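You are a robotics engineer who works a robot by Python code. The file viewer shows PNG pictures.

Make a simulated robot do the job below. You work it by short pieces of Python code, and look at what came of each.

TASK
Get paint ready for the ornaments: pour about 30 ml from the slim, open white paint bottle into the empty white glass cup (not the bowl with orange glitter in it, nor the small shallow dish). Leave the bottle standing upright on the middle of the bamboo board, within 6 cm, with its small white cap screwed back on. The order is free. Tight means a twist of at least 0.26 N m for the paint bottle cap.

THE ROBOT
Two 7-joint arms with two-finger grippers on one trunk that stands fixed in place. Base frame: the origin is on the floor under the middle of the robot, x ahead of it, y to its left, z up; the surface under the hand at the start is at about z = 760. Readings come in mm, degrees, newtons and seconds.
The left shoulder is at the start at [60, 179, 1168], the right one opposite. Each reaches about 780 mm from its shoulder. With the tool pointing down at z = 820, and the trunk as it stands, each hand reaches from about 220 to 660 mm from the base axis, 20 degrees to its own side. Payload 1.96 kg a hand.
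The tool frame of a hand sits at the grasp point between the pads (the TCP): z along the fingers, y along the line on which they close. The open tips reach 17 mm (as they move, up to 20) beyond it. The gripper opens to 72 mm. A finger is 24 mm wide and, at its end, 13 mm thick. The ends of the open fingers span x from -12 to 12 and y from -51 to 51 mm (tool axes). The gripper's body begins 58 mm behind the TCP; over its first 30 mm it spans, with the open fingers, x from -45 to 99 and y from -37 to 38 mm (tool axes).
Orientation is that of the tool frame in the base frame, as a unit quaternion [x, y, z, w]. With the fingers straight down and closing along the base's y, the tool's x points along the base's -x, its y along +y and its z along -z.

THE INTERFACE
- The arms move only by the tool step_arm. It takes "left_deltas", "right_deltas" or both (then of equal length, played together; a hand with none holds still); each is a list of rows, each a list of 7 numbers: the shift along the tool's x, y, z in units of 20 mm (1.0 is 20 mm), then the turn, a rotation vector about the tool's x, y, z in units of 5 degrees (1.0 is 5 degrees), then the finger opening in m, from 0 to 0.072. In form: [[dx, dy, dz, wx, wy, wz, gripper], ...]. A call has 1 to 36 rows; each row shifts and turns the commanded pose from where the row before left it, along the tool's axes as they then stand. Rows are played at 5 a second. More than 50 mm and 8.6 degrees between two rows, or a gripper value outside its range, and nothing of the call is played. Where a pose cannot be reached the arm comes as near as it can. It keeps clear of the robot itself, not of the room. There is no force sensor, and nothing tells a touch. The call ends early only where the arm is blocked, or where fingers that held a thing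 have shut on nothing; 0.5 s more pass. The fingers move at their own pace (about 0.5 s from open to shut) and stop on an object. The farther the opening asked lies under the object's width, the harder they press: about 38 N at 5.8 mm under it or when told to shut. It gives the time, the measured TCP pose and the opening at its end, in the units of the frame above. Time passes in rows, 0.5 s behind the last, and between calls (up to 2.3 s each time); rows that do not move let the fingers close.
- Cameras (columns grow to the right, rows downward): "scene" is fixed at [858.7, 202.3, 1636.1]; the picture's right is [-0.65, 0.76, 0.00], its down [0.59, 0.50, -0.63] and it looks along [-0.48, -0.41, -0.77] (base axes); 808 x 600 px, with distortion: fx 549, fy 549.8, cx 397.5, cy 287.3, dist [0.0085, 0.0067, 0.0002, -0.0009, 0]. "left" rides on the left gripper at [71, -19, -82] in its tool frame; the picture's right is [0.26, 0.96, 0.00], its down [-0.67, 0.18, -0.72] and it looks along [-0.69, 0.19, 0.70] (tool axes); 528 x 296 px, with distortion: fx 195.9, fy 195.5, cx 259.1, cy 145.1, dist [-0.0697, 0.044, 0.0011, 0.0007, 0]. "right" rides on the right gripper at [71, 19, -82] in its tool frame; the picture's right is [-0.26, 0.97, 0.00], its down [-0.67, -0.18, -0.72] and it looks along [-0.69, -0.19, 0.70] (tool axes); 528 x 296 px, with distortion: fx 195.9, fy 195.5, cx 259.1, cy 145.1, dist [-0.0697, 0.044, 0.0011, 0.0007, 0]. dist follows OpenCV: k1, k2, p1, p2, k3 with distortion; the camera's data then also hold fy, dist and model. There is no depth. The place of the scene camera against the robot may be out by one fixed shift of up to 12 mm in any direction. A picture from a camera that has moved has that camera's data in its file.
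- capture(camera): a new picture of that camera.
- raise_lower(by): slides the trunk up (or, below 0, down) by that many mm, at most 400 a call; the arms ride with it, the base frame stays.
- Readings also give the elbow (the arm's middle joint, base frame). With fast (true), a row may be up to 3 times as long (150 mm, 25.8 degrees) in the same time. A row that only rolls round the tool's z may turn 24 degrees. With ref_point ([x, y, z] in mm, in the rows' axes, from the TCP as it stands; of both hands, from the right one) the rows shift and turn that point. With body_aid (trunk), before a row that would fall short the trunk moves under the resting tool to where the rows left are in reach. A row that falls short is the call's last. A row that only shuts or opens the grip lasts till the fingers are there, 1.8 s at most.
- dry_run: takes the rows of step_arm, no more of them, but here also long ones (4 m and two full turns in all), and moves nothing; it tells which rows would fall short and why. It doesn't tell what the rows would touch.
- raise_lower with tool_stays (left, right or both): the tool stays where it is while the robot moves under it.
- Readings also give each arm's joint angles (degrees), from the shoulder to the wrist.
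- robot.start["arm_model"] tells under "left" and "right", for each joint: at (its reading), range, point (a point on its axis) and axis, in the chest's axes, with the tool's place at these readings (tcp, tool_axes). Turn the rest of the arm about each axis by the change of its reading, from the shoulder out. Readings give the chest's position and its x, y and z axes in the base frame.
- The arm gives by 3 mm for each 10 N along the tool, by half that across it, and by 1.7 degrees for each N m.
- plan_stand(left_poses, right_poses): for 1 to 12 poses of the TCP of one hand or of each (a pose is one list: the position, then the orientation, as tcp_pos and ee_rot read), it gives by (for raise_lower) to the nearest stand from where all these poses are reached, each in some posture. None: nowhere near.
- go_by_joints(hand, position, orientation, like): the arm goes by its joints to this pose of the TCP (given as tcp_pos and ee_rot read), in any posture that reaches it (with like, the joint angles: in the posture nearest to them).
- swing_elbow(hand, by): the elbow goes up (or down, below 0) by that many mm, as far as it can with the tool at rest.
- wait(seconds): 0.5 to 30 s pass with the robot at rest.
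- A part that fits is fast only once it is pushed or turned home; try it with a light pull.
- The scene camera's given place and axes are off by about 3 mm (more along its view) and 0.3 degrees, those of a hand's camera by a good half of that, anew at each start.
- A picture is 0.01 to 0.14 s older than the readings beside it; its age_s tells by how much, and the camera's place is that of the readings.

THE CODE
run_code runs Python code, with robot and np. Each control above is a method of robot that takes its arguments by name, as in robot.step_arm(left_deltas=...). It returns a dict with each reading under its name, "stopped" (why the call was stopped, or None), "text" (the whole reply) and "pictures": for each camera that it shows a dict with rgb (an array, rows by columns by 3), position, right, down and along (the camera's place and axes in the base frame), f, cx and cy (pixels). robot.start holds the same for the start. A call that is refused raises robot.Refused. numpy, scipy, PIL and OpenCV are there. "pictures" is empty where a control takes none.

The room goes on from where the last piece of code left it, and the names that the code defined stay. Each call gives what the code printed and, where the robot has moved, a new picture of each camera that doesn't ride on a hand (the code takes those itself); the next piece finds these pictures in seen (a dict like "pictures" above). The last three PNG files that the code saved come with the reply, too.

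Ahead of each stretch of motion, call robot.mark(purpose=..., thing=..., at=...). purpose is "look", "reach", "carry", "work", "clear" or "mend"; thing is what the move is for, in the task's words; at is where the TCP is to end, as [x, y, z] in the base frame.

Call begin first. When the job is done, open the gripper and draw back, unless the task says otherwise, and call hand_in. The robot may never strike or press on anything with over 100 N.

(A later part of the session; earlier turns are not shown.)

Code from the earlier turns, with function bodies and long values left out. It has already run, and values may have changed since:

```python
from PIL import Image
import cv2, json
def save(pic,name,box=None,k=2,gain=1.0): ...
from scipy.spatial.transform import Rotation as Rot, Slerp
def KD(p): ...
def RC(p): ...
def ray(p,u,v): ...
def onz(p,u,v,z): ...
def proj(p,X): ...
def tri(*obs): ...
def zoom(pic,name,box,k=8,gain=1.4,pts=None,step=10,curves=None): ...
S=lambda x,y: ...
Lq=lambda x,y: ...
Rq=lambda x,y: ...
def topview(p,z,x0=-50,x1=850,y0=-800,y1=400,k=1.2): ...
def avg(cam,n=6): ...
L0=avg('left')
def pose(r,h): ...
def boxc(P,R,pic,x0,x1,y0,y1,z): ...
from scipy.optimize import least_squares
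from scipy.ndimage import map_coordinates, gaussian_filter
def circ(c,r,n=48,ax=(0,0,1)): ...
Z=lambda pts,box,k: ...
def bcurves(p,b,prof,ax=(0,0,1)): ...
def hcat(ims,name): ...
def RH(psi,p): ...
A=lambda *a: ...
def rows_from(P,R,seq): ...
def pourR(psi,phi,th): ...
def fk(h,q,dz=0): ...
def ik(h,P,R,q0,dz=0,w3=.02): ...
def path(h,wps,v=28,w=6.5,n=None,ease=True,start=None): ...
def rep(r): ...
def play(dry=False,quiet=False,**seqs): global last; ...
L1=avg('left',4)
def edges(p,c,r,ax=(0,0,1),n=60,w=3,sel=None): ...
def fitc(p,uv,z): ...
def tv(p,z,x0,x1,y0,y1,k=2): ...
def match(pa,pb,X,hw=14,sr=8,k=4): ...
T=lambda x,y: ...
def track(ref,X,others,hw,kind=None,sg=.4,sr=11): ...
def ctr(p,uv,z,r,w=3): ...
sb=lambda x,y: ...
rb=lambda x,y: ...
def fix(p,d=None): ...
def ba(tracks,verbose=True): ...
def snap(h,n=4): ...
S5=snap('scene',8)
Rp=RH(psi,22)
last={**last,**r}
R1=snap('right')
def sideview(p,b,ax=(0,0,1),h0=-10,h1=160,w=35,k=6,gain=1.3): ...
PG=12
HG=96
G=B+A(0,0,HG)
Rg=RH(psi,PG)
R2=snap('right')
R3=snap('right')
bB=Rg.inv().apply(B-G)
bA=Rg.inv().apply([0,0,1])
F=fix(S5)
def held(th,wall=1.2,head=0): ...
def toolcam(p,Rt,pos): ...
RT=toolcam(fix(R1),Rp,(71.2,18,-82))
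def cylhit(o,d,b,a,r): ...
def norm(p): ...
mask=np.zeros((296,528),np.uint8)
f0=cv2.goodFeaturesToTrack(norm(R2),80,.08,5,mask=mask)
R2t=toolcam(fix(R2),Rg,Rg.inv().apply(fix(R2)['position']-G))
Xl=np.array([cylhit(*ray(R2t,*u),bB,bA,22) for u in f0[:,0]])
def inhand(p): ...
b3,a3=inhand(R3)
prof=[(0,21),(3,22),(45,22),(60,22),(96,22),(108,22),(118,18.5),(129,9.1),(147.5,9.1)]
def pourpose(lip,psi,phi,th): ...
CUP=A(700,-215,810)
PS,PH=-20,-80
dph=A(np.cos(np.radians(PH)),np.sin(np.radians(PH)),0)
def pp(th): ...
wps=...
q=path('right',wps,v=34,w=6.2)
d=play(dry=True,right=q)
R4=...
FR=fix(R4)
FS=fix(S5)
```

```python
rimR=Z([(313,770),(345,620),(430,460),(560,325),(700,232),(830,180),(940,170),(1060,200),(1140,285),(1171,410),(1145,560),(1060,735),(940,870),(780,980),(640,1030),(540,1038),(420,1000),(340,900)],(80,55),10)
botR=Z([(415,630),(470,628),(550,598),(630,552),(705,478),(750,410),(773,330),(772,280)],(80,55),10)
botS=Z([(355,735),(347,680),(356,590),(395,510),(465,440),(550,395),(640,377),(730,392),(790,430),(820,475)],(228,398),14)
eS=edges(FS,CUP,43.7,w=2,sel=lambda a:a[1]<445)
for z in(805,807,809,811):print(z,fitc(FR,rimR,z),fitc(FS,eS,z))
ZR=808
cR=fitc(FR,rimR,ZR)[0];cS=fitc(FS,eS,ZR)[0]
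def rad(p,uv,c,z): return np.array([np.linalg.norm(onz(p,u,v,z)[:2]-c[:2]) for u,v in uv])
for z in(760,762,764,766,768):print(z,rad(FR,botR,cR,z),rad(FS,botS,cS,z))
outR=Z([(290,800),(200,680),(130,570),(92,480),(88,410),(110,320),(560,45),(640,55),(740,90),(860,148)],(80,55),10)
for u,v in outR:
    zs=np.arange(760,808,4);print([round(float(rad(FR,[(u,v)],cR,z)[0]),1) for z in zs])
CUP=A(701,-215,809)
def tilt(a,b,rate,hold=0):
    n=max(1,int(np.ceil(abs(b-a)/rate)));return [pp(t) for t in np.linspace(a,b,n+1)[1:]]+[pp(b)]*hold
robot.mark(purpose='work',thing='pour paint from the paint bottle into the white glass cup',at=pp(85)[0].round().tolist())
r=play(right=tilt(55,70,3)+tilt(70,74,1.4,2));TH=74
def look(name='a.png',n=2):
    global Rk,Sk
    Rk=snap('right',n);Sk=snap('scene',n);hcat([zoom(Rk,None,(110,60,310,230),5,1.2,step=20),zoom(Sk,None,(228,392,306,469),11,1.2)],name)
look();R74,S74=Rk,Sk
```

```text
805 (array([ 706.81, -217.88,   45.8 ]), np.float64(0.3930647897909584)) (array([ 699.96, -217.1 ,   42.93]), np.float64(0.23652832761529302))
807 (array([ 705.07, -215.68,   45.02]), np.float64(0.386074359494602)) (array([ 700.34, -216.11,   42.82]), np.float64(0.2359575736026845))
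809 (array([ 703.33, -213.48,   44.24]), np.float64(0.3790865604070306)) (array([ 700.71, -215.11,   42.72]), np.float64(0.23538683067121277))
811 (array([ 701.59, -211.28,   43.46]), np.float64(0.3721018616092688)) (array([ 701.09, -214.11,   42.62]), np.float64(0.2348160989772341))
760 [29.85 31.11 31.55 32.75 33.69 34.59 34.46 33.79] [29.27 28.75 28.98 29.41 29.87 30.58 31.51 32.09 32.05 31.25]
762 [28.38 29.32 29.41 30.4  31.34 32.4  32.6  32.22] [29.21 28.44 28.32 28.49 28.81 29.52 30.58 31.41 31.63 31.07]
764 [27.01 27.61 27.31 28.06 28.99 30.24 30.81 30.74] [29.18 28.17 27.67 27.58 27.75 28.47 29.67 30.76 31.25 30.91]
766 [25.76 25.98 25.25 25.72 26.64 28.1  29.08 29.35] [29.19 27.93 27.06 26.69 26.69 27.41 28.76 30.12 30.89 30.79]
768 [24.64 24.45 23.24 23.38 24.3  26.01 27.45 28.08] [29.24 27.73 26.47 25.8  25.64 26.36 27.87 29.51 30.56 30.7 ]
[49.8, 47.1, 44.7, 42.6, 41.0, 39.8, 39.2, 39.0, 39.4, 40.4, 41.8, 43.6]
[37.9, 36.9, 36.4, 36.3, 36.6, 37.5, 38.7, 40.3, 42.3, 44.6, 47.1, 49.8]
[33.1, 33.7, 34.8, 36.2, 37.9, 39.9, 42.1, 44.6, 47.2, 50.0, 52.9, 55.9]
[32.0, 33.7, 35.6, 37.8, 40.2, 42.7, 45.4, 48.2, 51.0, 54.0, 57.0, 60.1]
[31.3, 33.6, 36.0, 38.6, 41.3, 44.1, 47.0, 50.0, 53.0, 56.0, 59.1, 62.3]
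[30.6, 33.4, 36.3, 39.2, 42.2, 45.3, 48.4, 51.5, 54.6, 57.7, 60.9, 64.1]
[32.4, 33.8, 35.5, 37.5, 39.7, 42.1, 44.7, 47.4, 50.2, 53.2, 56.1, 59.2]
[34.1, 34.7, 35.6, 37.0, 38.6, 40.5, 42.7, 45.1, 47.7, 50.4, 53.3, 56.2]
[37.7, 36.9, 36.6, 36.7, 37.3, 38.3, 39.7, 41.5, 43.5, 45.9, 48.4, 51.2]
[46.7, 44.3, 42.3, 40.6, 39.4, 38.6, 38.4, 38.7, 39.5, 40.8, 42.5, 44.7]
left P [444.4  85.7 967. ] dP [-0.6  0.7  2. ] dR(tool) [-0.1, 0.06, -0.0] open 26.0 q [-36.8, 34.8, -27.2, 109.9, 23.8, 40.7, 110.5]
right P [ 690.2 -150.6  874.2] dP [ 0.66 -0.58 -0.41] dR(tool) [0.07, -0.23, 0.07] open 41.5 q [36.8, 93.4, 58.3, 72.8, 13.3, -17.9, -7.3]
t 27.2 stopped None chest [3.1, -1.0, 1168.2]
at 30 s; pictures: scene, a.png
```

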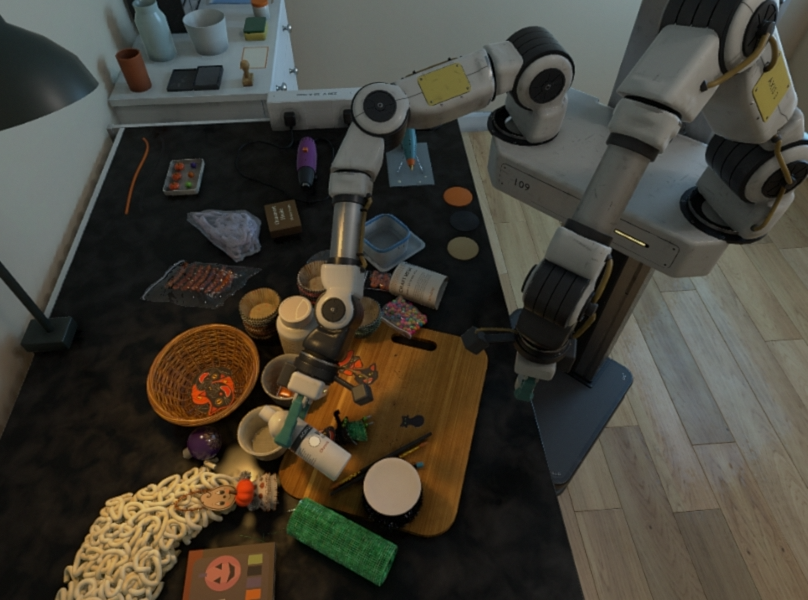

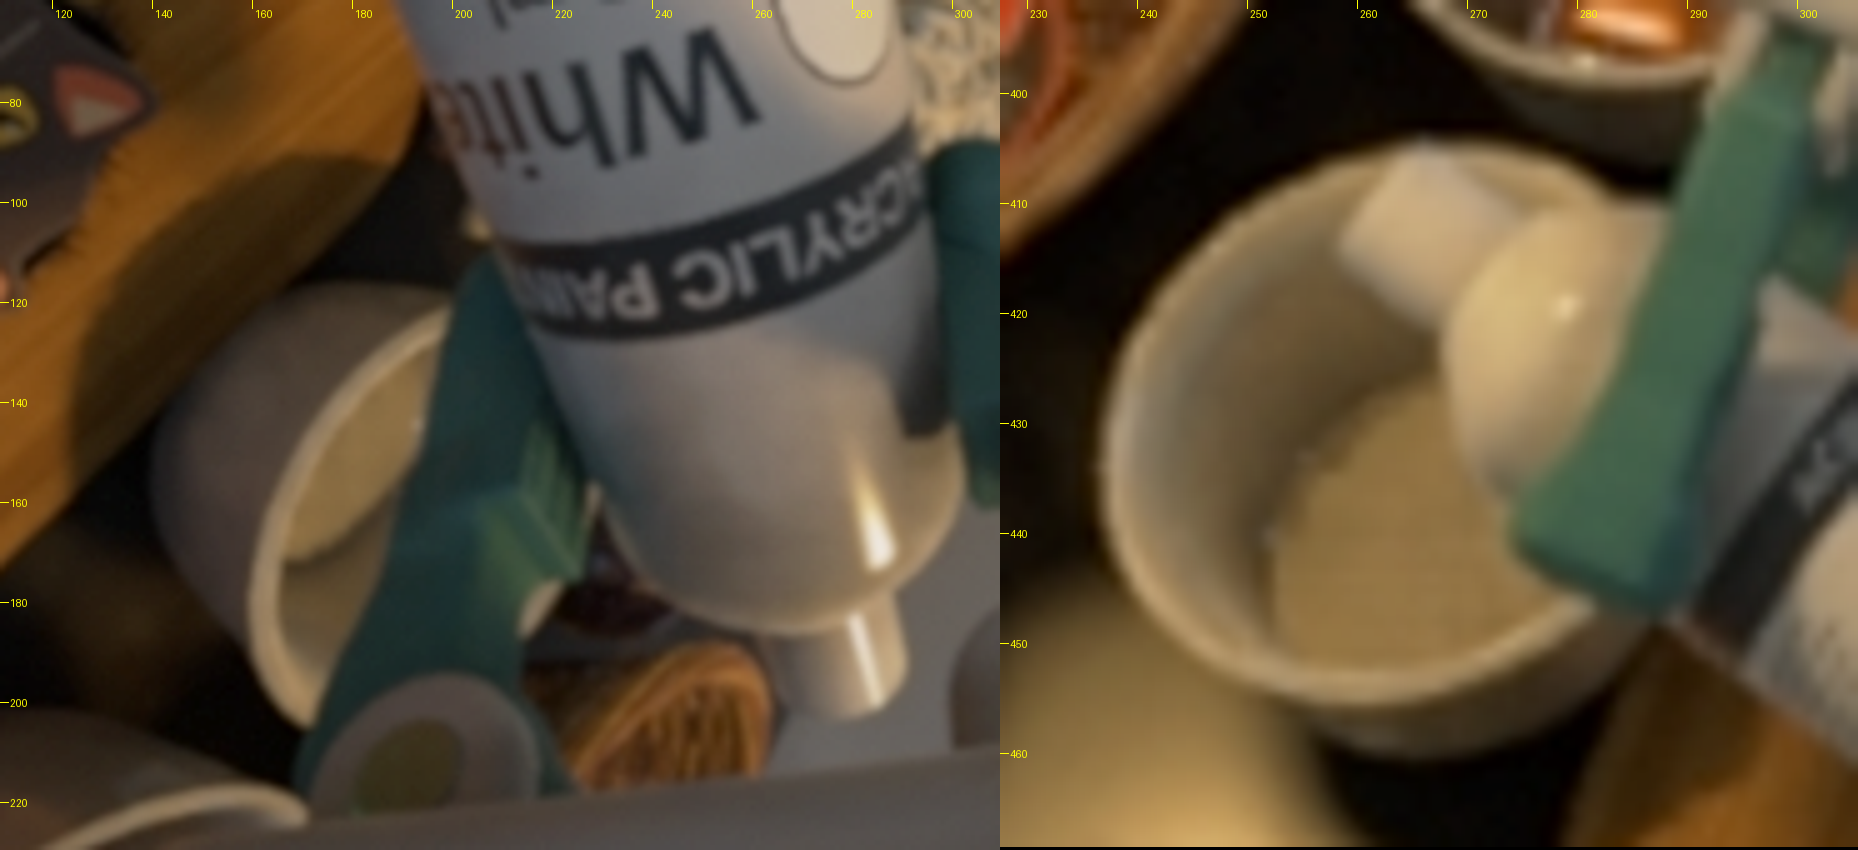

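```python
print(last['right_elbow'])
r=play(right=tilt(74,79,.7,2));TH=79
look();R79,S79=Rk,Sk
```

```text
[290.9, -316.1, 1134.4]
left P [444.4  85.7 967. ] dP [-0.6  0.7  2. ] dR(tool) [-0.1, 0.06, -0.0] open 26.0 q [-36.8, 34.8, -27.2, 109.8, 23.8, 40.7, 110.5]
right P [ 689.8 -149.6  868.1] dP [0.31 0.14 1.19] dR(tool) [-0.11, -0.09, -0.22] open 41.5 q [38.0, 96.5, 60.4, 70.8, 12.1, -14.0, -6.2]
t 34.6 stopped None chest [3.1, -1.0, 1168.2]
at 37 s; pictures: scene, a.png
```

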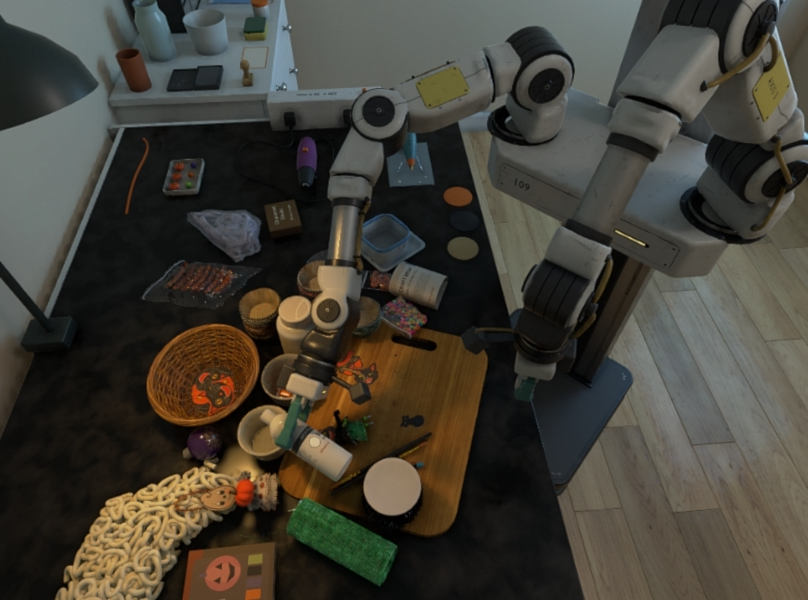

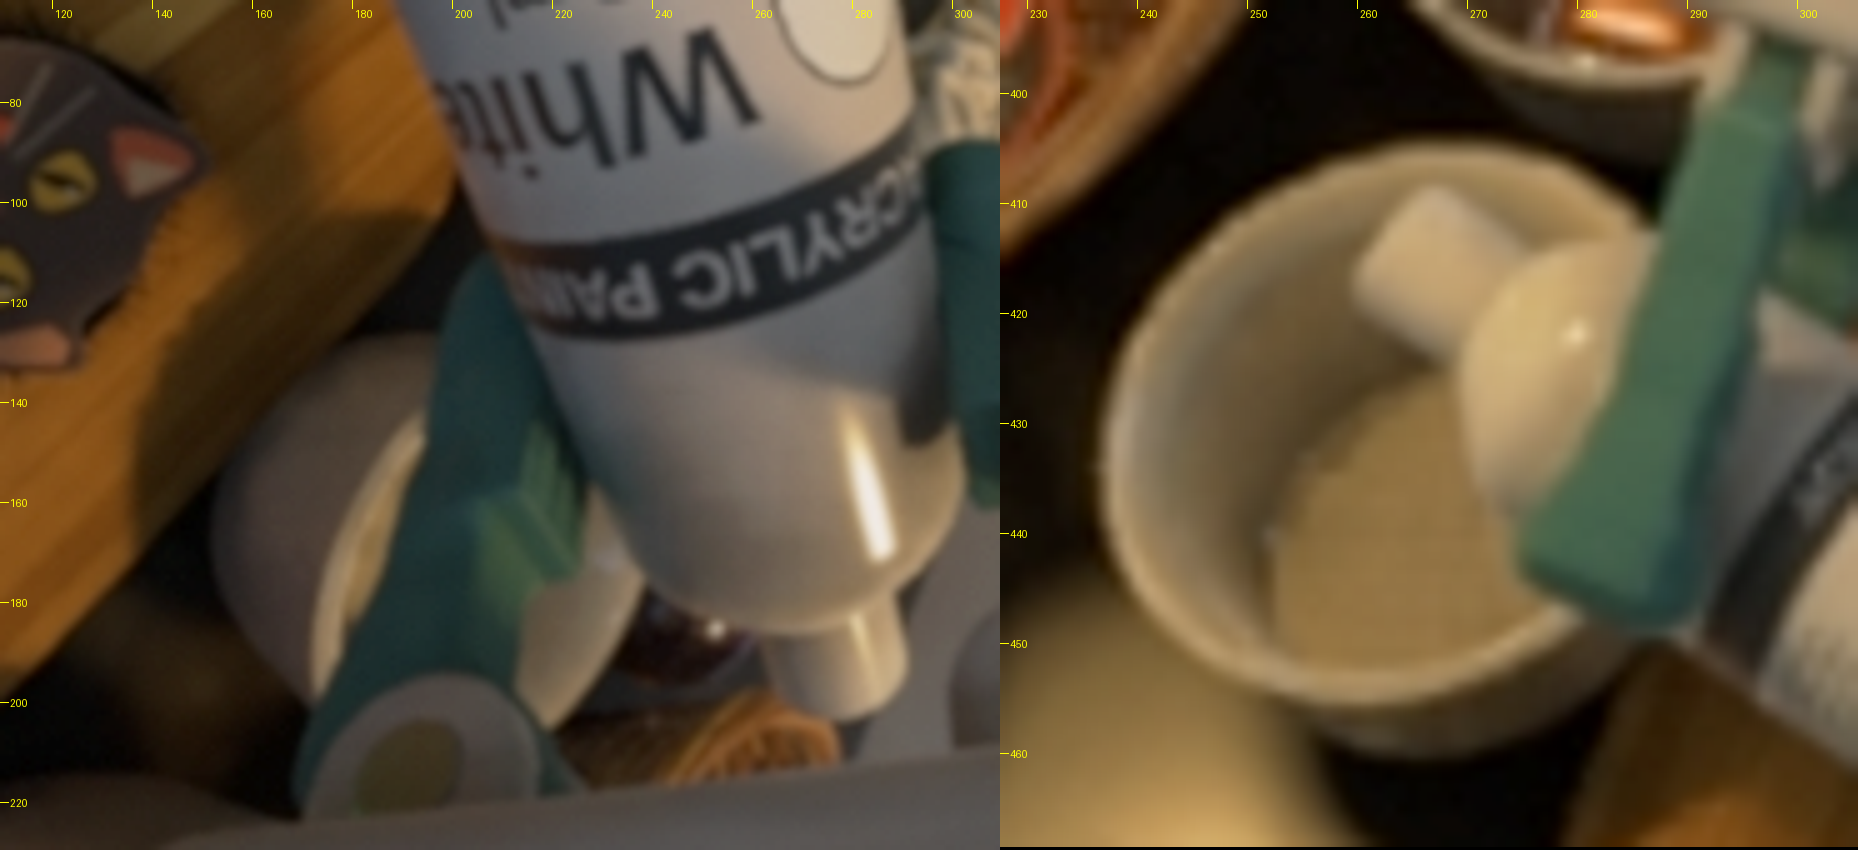

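```python
fm=np.zeros((600,808),np.uint8);cv2.fillPoly(fm,[np.array([(249,445),(251,433),(259,427),(266,431),(271,443),(269,449),(258,451)])],1);fm=fm>0
def chg(p,ref):
    a=p['rgbf'][fm];b=ref['rgbf'][fm];return float(np.sqrt(np.mean((a-b)**2)))
print(chg(S79,S74));hist=[]
while TH<84.5:
    r=play(right=tilt(TH,TH+1.5,.5,1),quiet=True);TH+=1.5
    Rk=snap('right',1);Sk=snap('scene',1);c=chg(Sk,S79);hist.append((TH,r['t'],Rk,Sk));print(TH,r['t'],c,r['right_joint angles'])
    if c>2.5 or r['stopped']:break
def show(hs,name='a.png'):
    im=Image.new('RGB',(468*len(hs),462+400))
    for i,(th,t,a,b) in enumerate(hs):
        im.paste(zoom(b,None,(228,392,306,469),6,1.2),(468*i,0));im.paste(zoom(a,None,(180,135,297,235),4,1.2,step=20),(468*i,462))
    im.save(name)
show(hist[-4:])
```

```text
1.2150346607947726
80.5 40.8 1.0806043381649213 [38.4, 97.5, 61.1, 70.2, 11.8, -12.8, -5.9]
82.0 43.2 1.3445342078491256 [38.7, 98.3, 61.6, 69.6, 11.7, -11.7, -5.6]
83.5 45.6 1.5940324081933654 [39.0, 99.4, 62.5, 68.9, 11.4, -10.4, -5.3]
85.0 48.0 1.5571010214570036 [38.9, 100.4, 63.0, 67.8, 11.4, -9.2, -5.1]
at 49 s; pictures: scene, a.png
```

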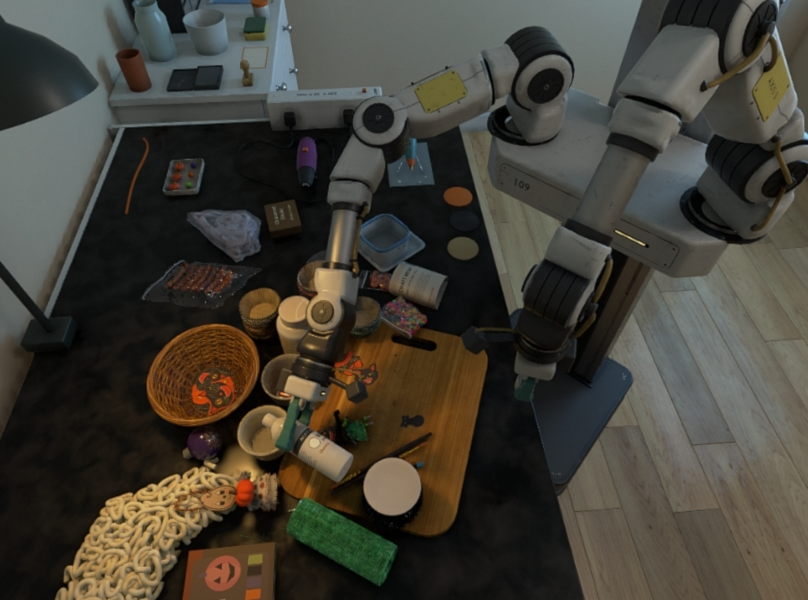

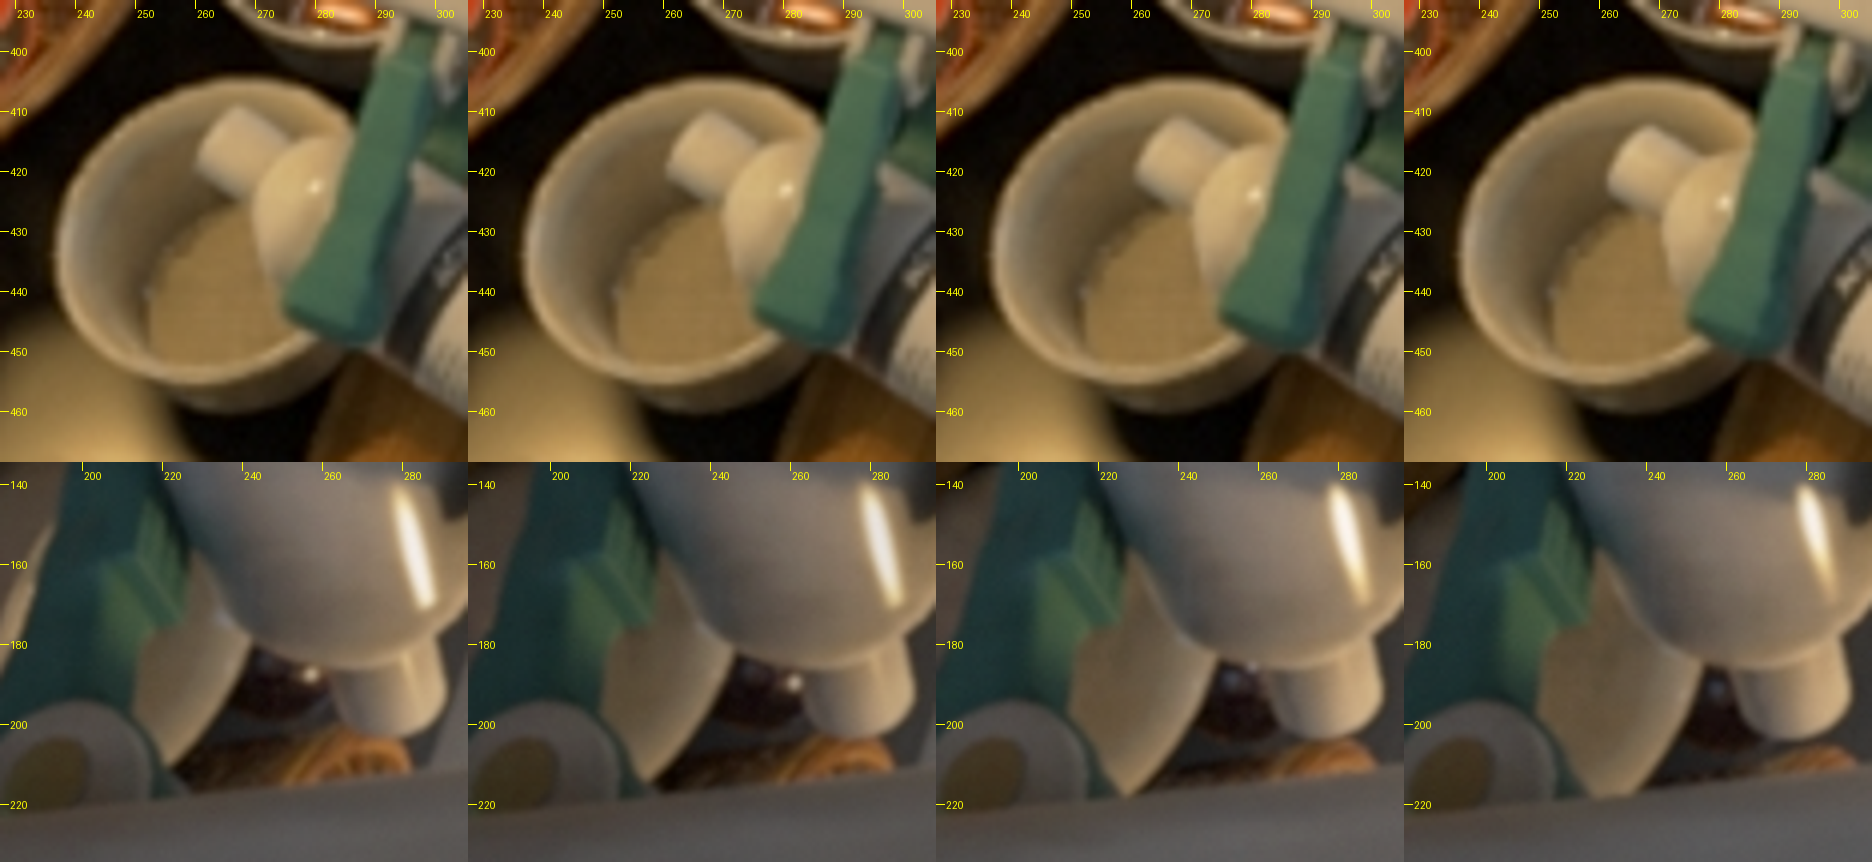

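```python
Sref=hist[-1][3]
while TH<90.5:
    r=play(right=tilt(TH,TH+1.5,.5,1),quiet=True);TH+=1.5
    Rk=snap('right',1);Sk=snap('scene',1);c=chg(Sk,Sref);hist.append((TH,r['t'],Rk,Sk));print(TH,r['t'],c,r['right_joint angles'],r['right_elbow'])
    if c>2.2 or r['stopped']:break
show(hist[-4:])
```

```text
86.5 51.4 1.2437708464733328 [39.2, 101.1, 63.5, 67.2, 11.3, -8.1, -4.9] [282.3, -322.1, 1099.9]
88.0 52.4 1.4527755989762772 [39.6, 101.6, 64.0, 66.9, 11.6, -6.9, -4.5] [278.7, -319.3, 1100.9]
89.5 53.3 1.366381780010552 [39.7, 101.8, 64.3, 66.6, 12.0, -5.9, -4.1] [281.7, -322.0, 1098.9]
91.0 54.2 12.008240451310597 [40.2, 102.2, 64.8, 66.3, 12.3, -4.5, -3.8] [280.5, -322.6, 1096.2]
at 56 s; pictures: scene, a.png
```

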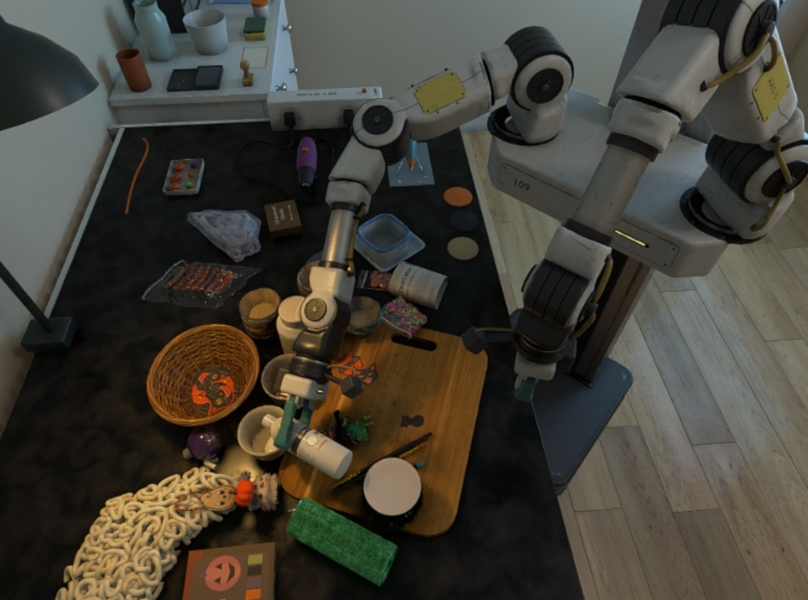

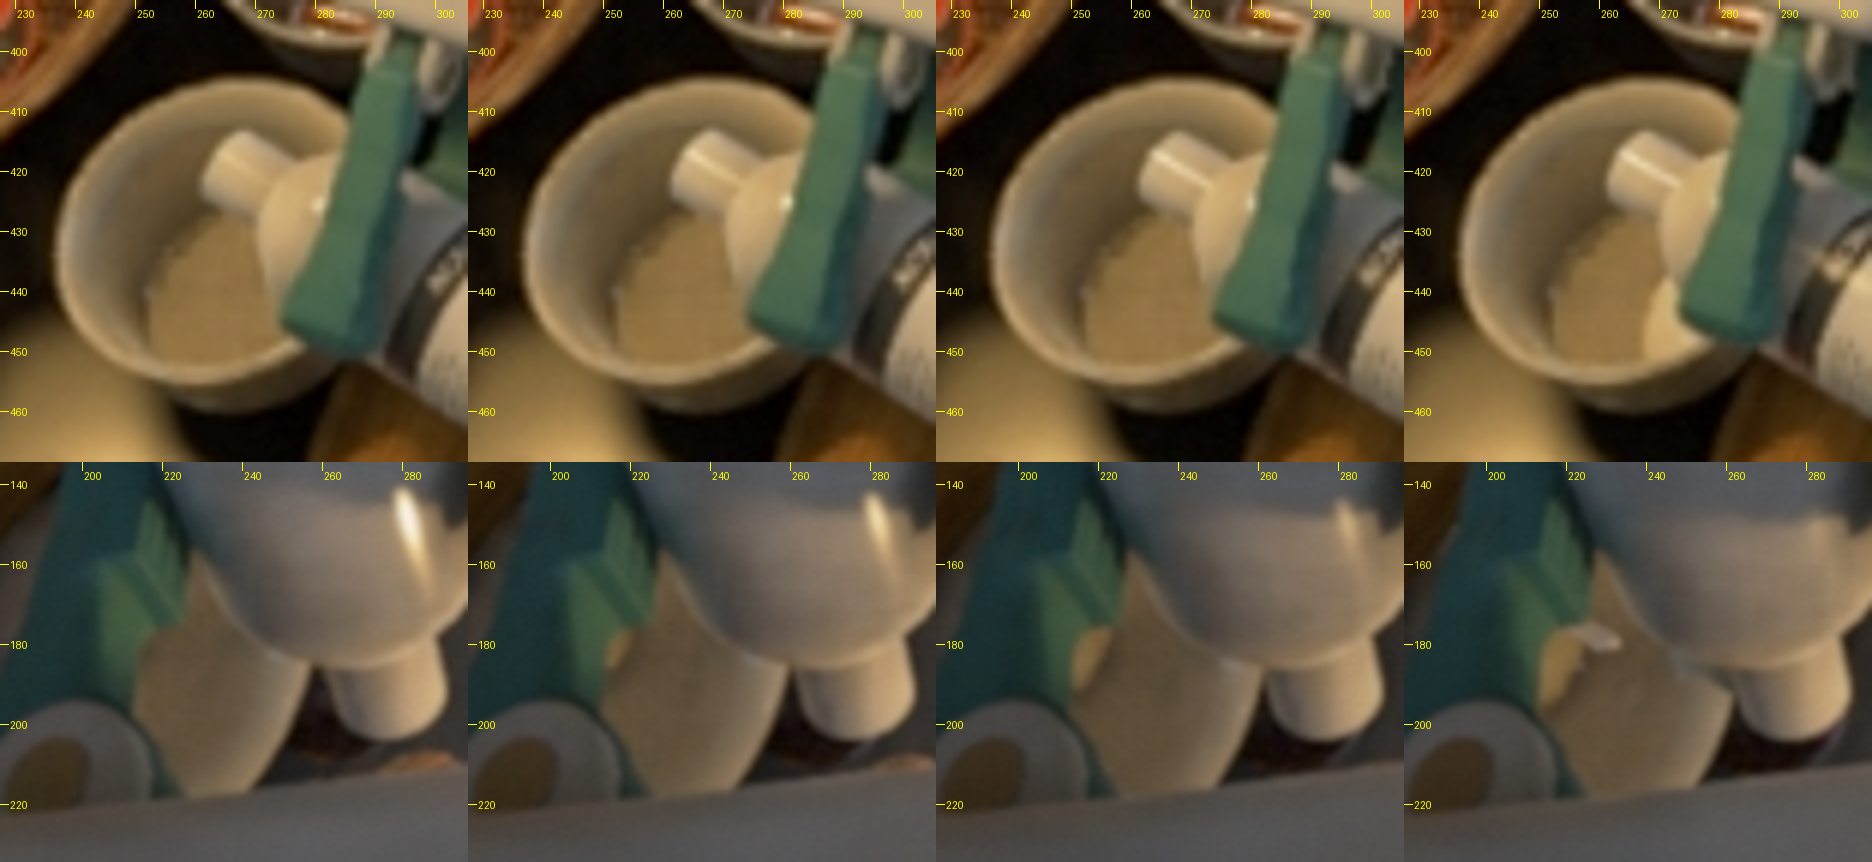

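```python
def asp(p,cam='scene'):
    q=dict(p);q['rgbf']=np.asarray(p['rgb'],float);q['cam']=cam;return q
prev=asp(seen['scene'])
Rk=snap('right',1);Sk=snap('scene',1);hist.append((TH,57,Rk,Sk))
show([hist[-2],(0,0,Rk,prev),hist[-1]])
```

```text
at 59 s; pictures: a.png
```

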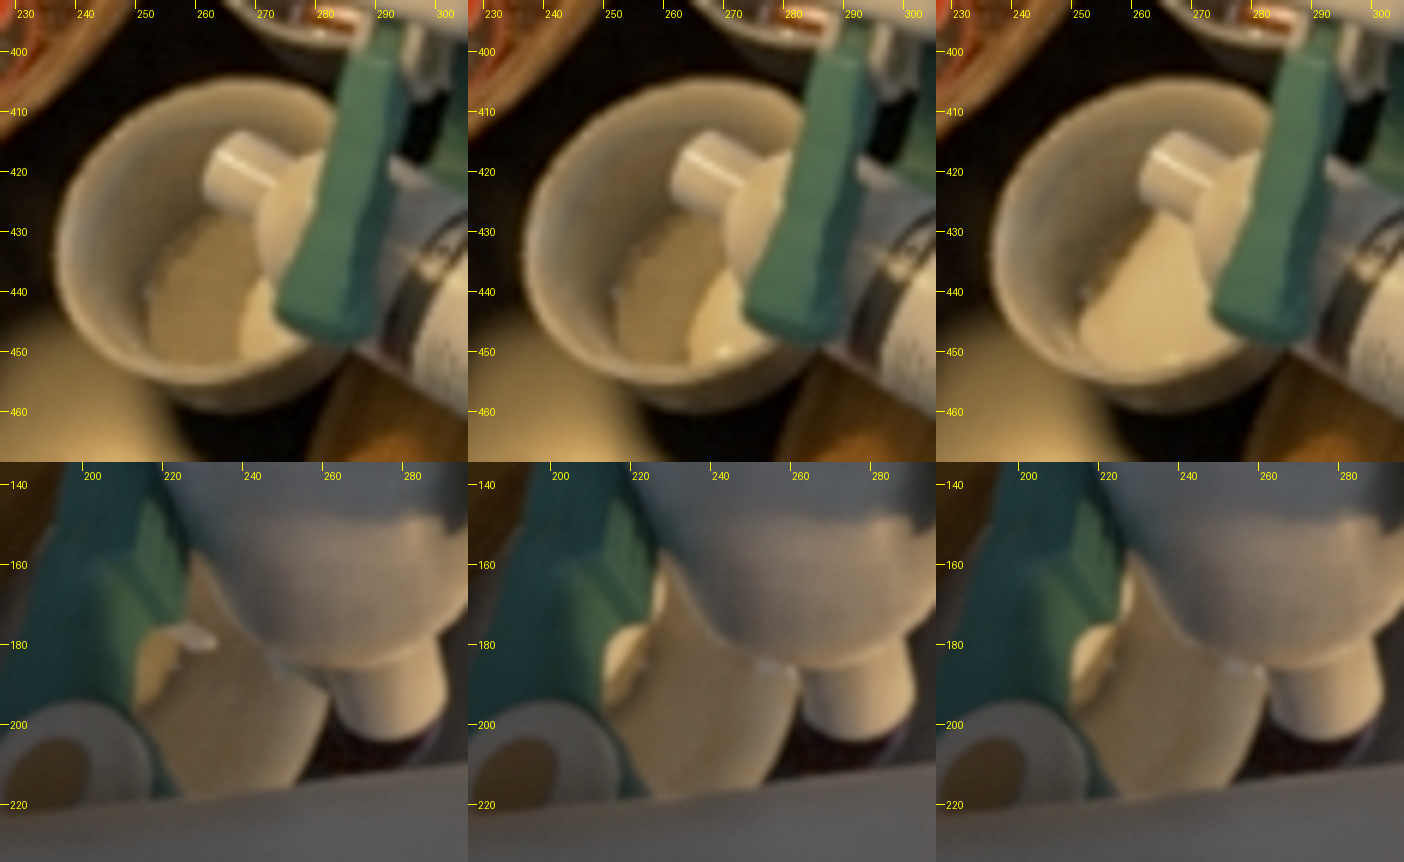

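```python
for i in range(4):
    Rk=snap('right',1);Sk=snap('scene',1);hist.append((TH,None,Rk,Sk))
show(hist[-4:])
zoom(Rk,'r.png',(140,110,320,240),7,1.2)
```

```text
at 66 s; pictures: a.png, r.png
```

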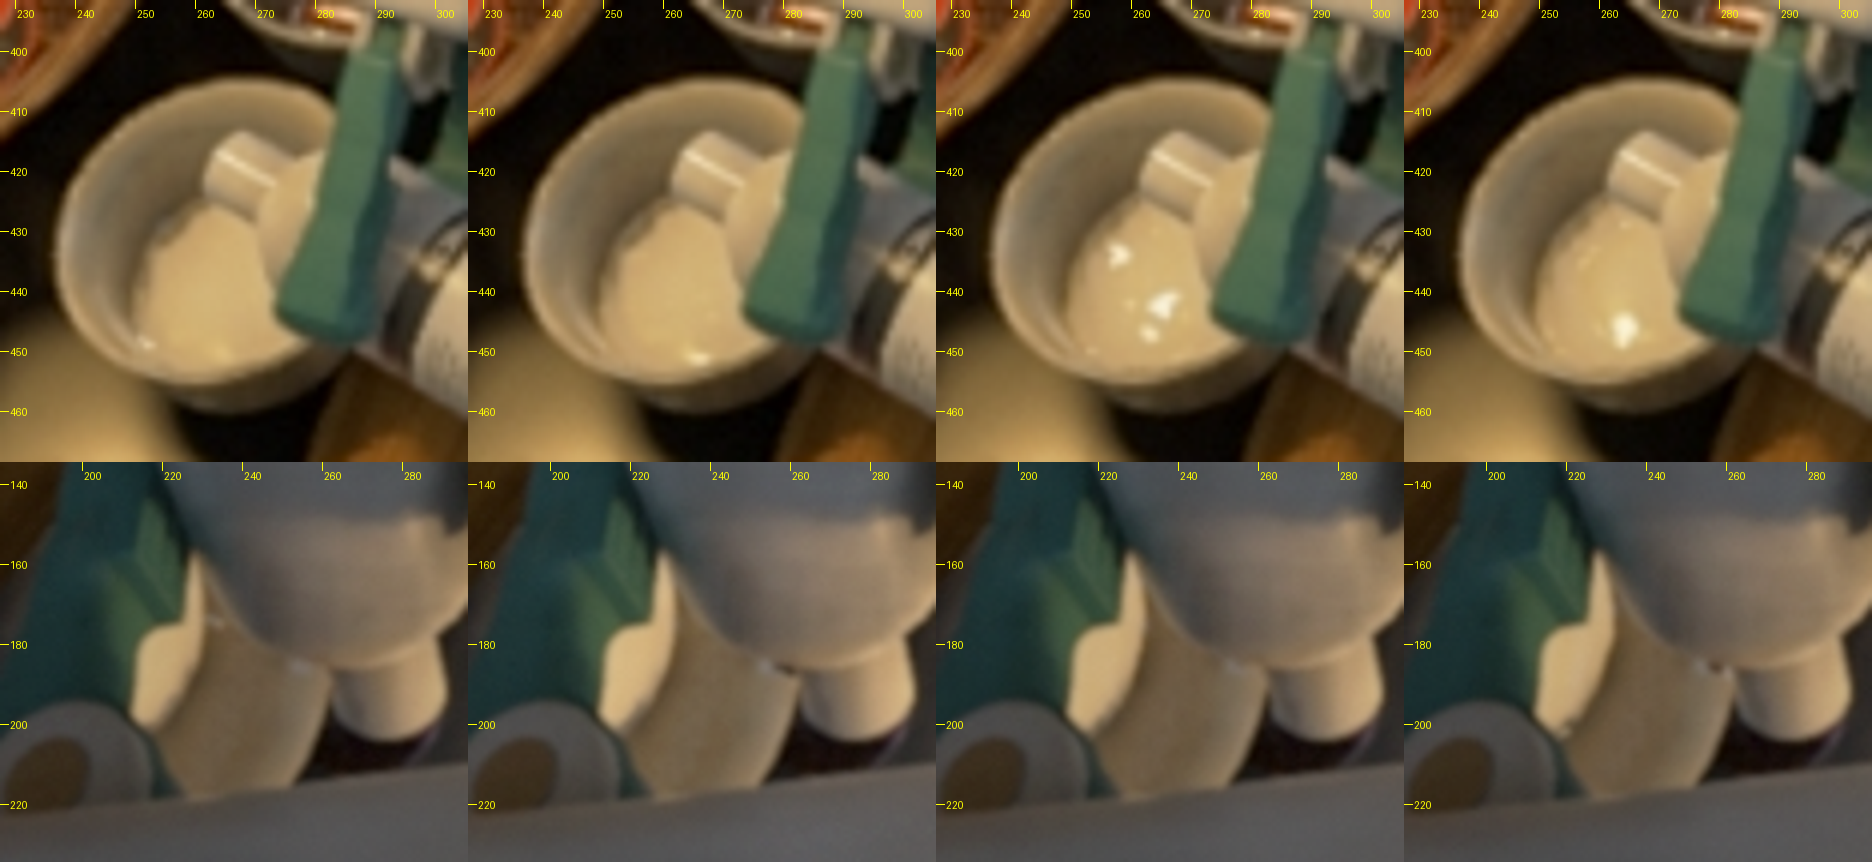

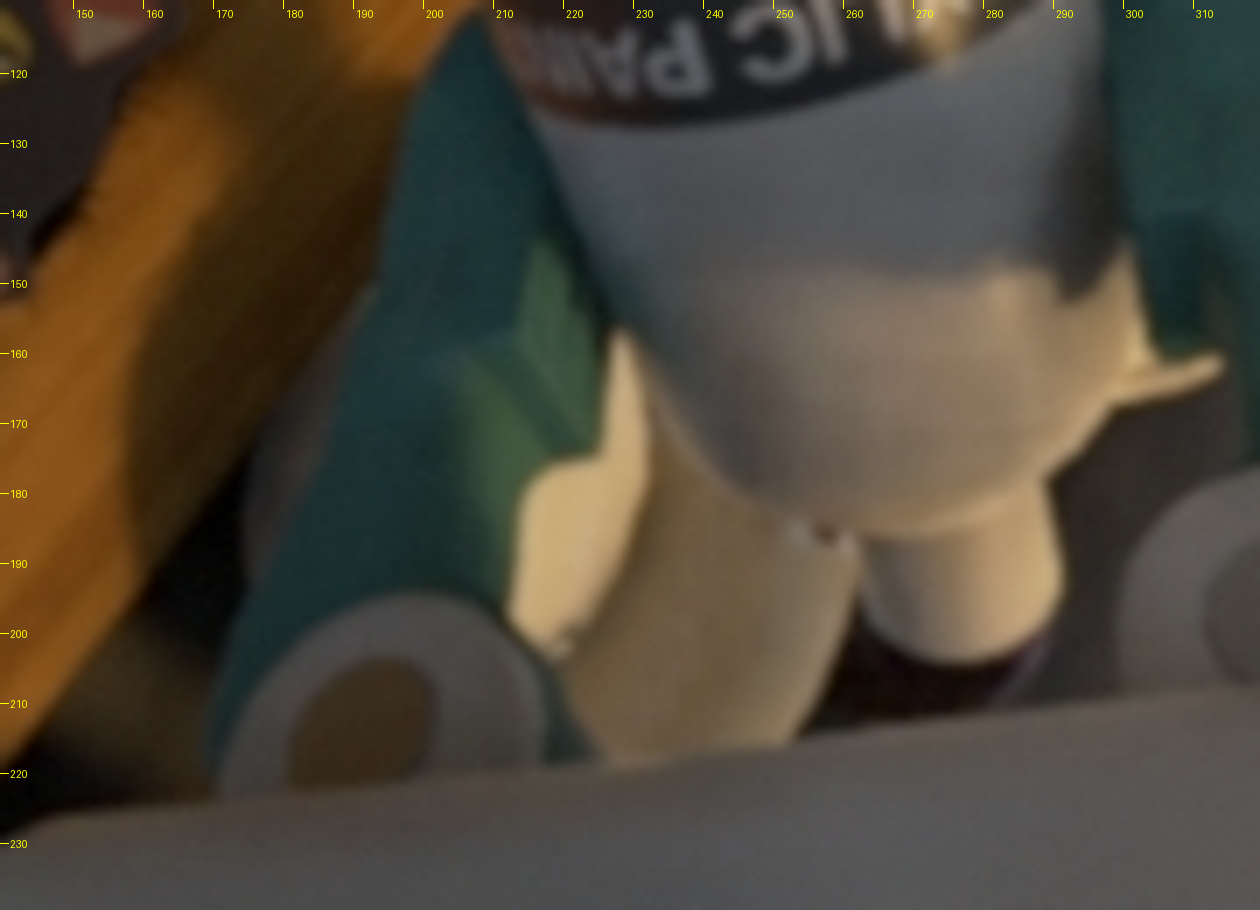

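```python
ZF=763.5
rin=lambda z:np.interp(z,[763.5,764.5,766,768,772,776,786,800],[28.7,30,31.1,32.1,33.2,33.9,35.4,37.6])
vol=lambda z:float((np.pi*rin(np.arange(ZF,z,.02))**2).sum()*.02/1000)
def rowedge(p,v,u0,u1,sign):
    us=np.arange(u0,u1,.1);g=map_coordinates(((p['rgbf']/255)**2.2).mean(2),[np.full_like(us,v),us],order=3,prefilter=False);return us[(sign*np.gradient(g)).argmax()],v
R91=hist[7][2];F91=fix(R91)
rim91=[rowedge(R91,v,250,263,-1) for v in(200,204,208,212)]
fl91=[rowedge(R91,v,214,227,-1) for v in(182,188,191,194)]
print('rim r',rad(F91,rim91,cR,808),cR,'floor r',rad(F91,fl91,cR,ZF))
def level(p,uv,c):
    zs=np.arange(758,800,.1);o,d=ray(p,*uv);X=o+np.outer((zs-o[2])/d[2],d);f=np.linalg.norm(X[:,:2]-c[:2],axis=1)-rin(zs);return zs[np.argmax(f<0)]
def meas(Rk,Sk):
    zr=[level(fix(Rk),rowedge(Rk,v,u0,u0+18,-1),cR) for v,u0 in((178,222),(182,222),(186,220),(190,218),(194,216))]
    zs=[level(FS,rowedge(Sk,v,u0,u0+9,1),cS) for v,u0 in((427,250),(430,247),(433,245),(436,244),(439,244))]
    print('R',np.array(zr),round(vol(np.median(zr)),1),'S',np.array(zs),round(vol(np.median(zs)),1));return vol(np.median(zr)),vol(np.median(zs))
print([level(F91,u,cR) for u in fl91],[level(FS,rowedge(S5,v,u0,u0+12,1),cS) for v,u0 in((427,254),(430,250),(433,248),(436,246),(439,246))])
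for h in hist[-4:]:meas(*h[2:])
Rk=snap('right',1);Sk=snap('scene',1);hist.append((TH,None,Rk,Sk));meas(Rk,Sk)
def ov(name='a.png',zs=(ZF,773.1)):
    hcat([zoom(Rk,None,(190,140,290,230),9,1.2,curves=[proj(fix(Rk),circ([*cR[:2],z],rin(z))) for z in zs]+[proj(fix(Rk),circ([*cR[:2],808],cR[2]))]),zoom(Sk,None,(228,392,306,469),11,1.2,curves=[proj(FS,circ([*cS[:2],z],rin(z))) for z in zs])],name)
ov();print(vol(773.1))
```

```text
rim r [42.94 42.84 43.36 43.35] [ 704.2  -214.58   44.63] floor r [28.82 27.3  29.06 28.53]
[np.float64(763.6000000000013), np.float64(762.200000000001), np.float64(763.7000000000013), np.float64(763.4000000000012)] [np.float64(760.1000000000005), np.float64(758.0), np.float64(758.0), np.float64(758.0), np.float64(758.0)]
R [768.3 768.9 766.6 767.5 766.6] 11.8 S [766.6 769.4 767.4 764.4 763. ] 9.0
R [769.4 769.6 769.8 769.4 766.8] 18.0 S [766.6 769.6 765.5 764.4 762.6] 5.7
R [769.6 769.7 770.  770.4 770.6] 20.0 S [766.6 768.3 767.7 764.8 767.4] 11.5
R [770.5 769.8 769.9 770.4 770.1] 20.4 S [766.9 769.1 768.3 765.1 767.4] 11.5
R [770.8 770.6 770.9 770.8 770.7] 22.7 S [766.6 769.3 766.3 765.  770. ] 9.0
30.669307354595226
at 69 s; pictures: a.png
```

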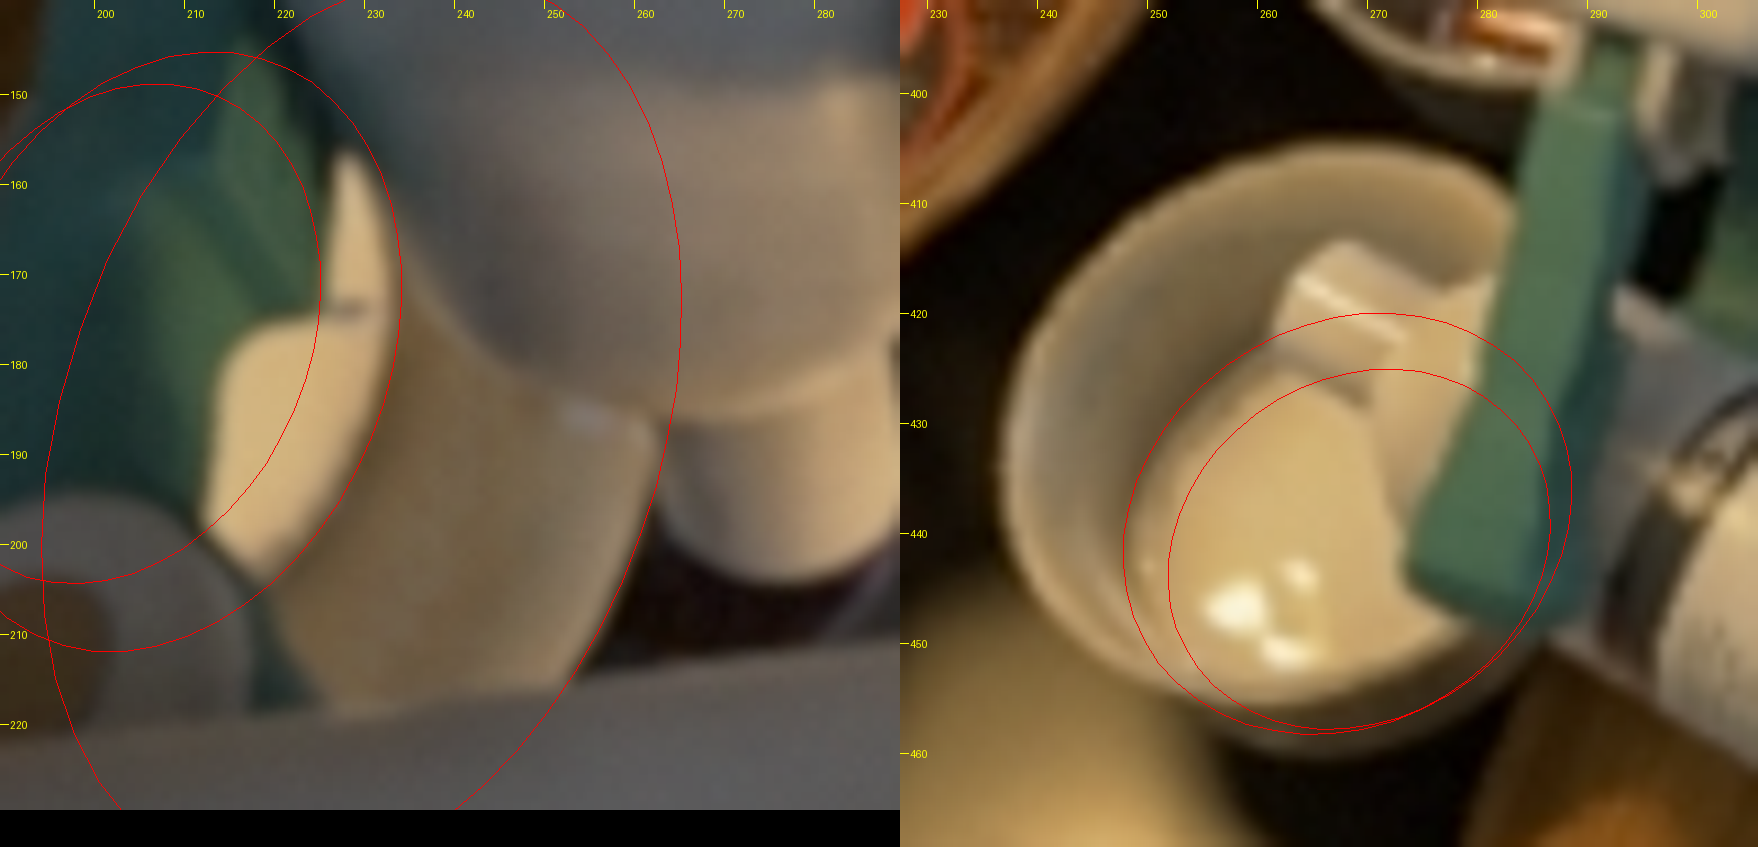

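```python
def measR(Rk):
    zr=[level(fix(Rk),rowedge(Rk,v,u0,u0+18,-1),cR) for v,u0 in((180,224),(183,223),(186,222),(190,220),(194,218),(198,216))];return vol(np.median(zr)),np.array(zr)
vs=[];pics=[]
for i in range(40):
    Rk=snap('right',1);v,zr=measR(Rk);vs.append(v);pics.append(Rk);print(i,TH,round(v,1),zr)
    if np.mean(vs[-2:])>=28.8:break
    if i in(1,12,24) and v<27.5:
        r=play(right=tilt(TH,TH+.6,.3),quiet=True);TH+=.6;print(r['t'])
r=play(right=tilt(TH,74,2.5,4));TH=74
Rlast=Rk
look()
zoom(Rlast,'r.png',(190,140,290,230),9,1.2,curves=[proj(fix(Rlast),circ([*cR[:2],z],rin(z))) for z in (ZF,773)]+[proj(fix(Rlast),circ([*cR[:2],808],cR[2]))])
```

```text
0 91.0 28.4 [773.1 773.1 773.  771.9 770.2 771.2]
1 91.0 27.2 [772.3 772.8 773.  771.9 770.6 771.6]
73.5
2 91.6 30.1 [773.1 773.7 773.7 772.7 772.8 770.3]
3 91.6 28.9 [773.1 773.7 773.3 772.1 770.7 770.4]
left P [444.4  85.7 967. ] dP [-0.6  0.7  2. ] dR(tool) [-0.1, 0.06, -0.0] open 26.0 q [-36.8, 34.8, -27.2, 109.8, 23.8, 40.7, 110.5]
right P [ 690.9 -149.9  873.5] dP [ 1.36  0.12 -1.11] dR(tool) [0.18, 0.17, -0.27] open 41.5 q [36.3, 92.6, 57.4, 72.6, 13.4, -17.3, -6.4]
t 77.4 stopped None chest [3.0, -1.0, 1168.2]
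at 80 s; pictures: scene, a.png, r.png
```

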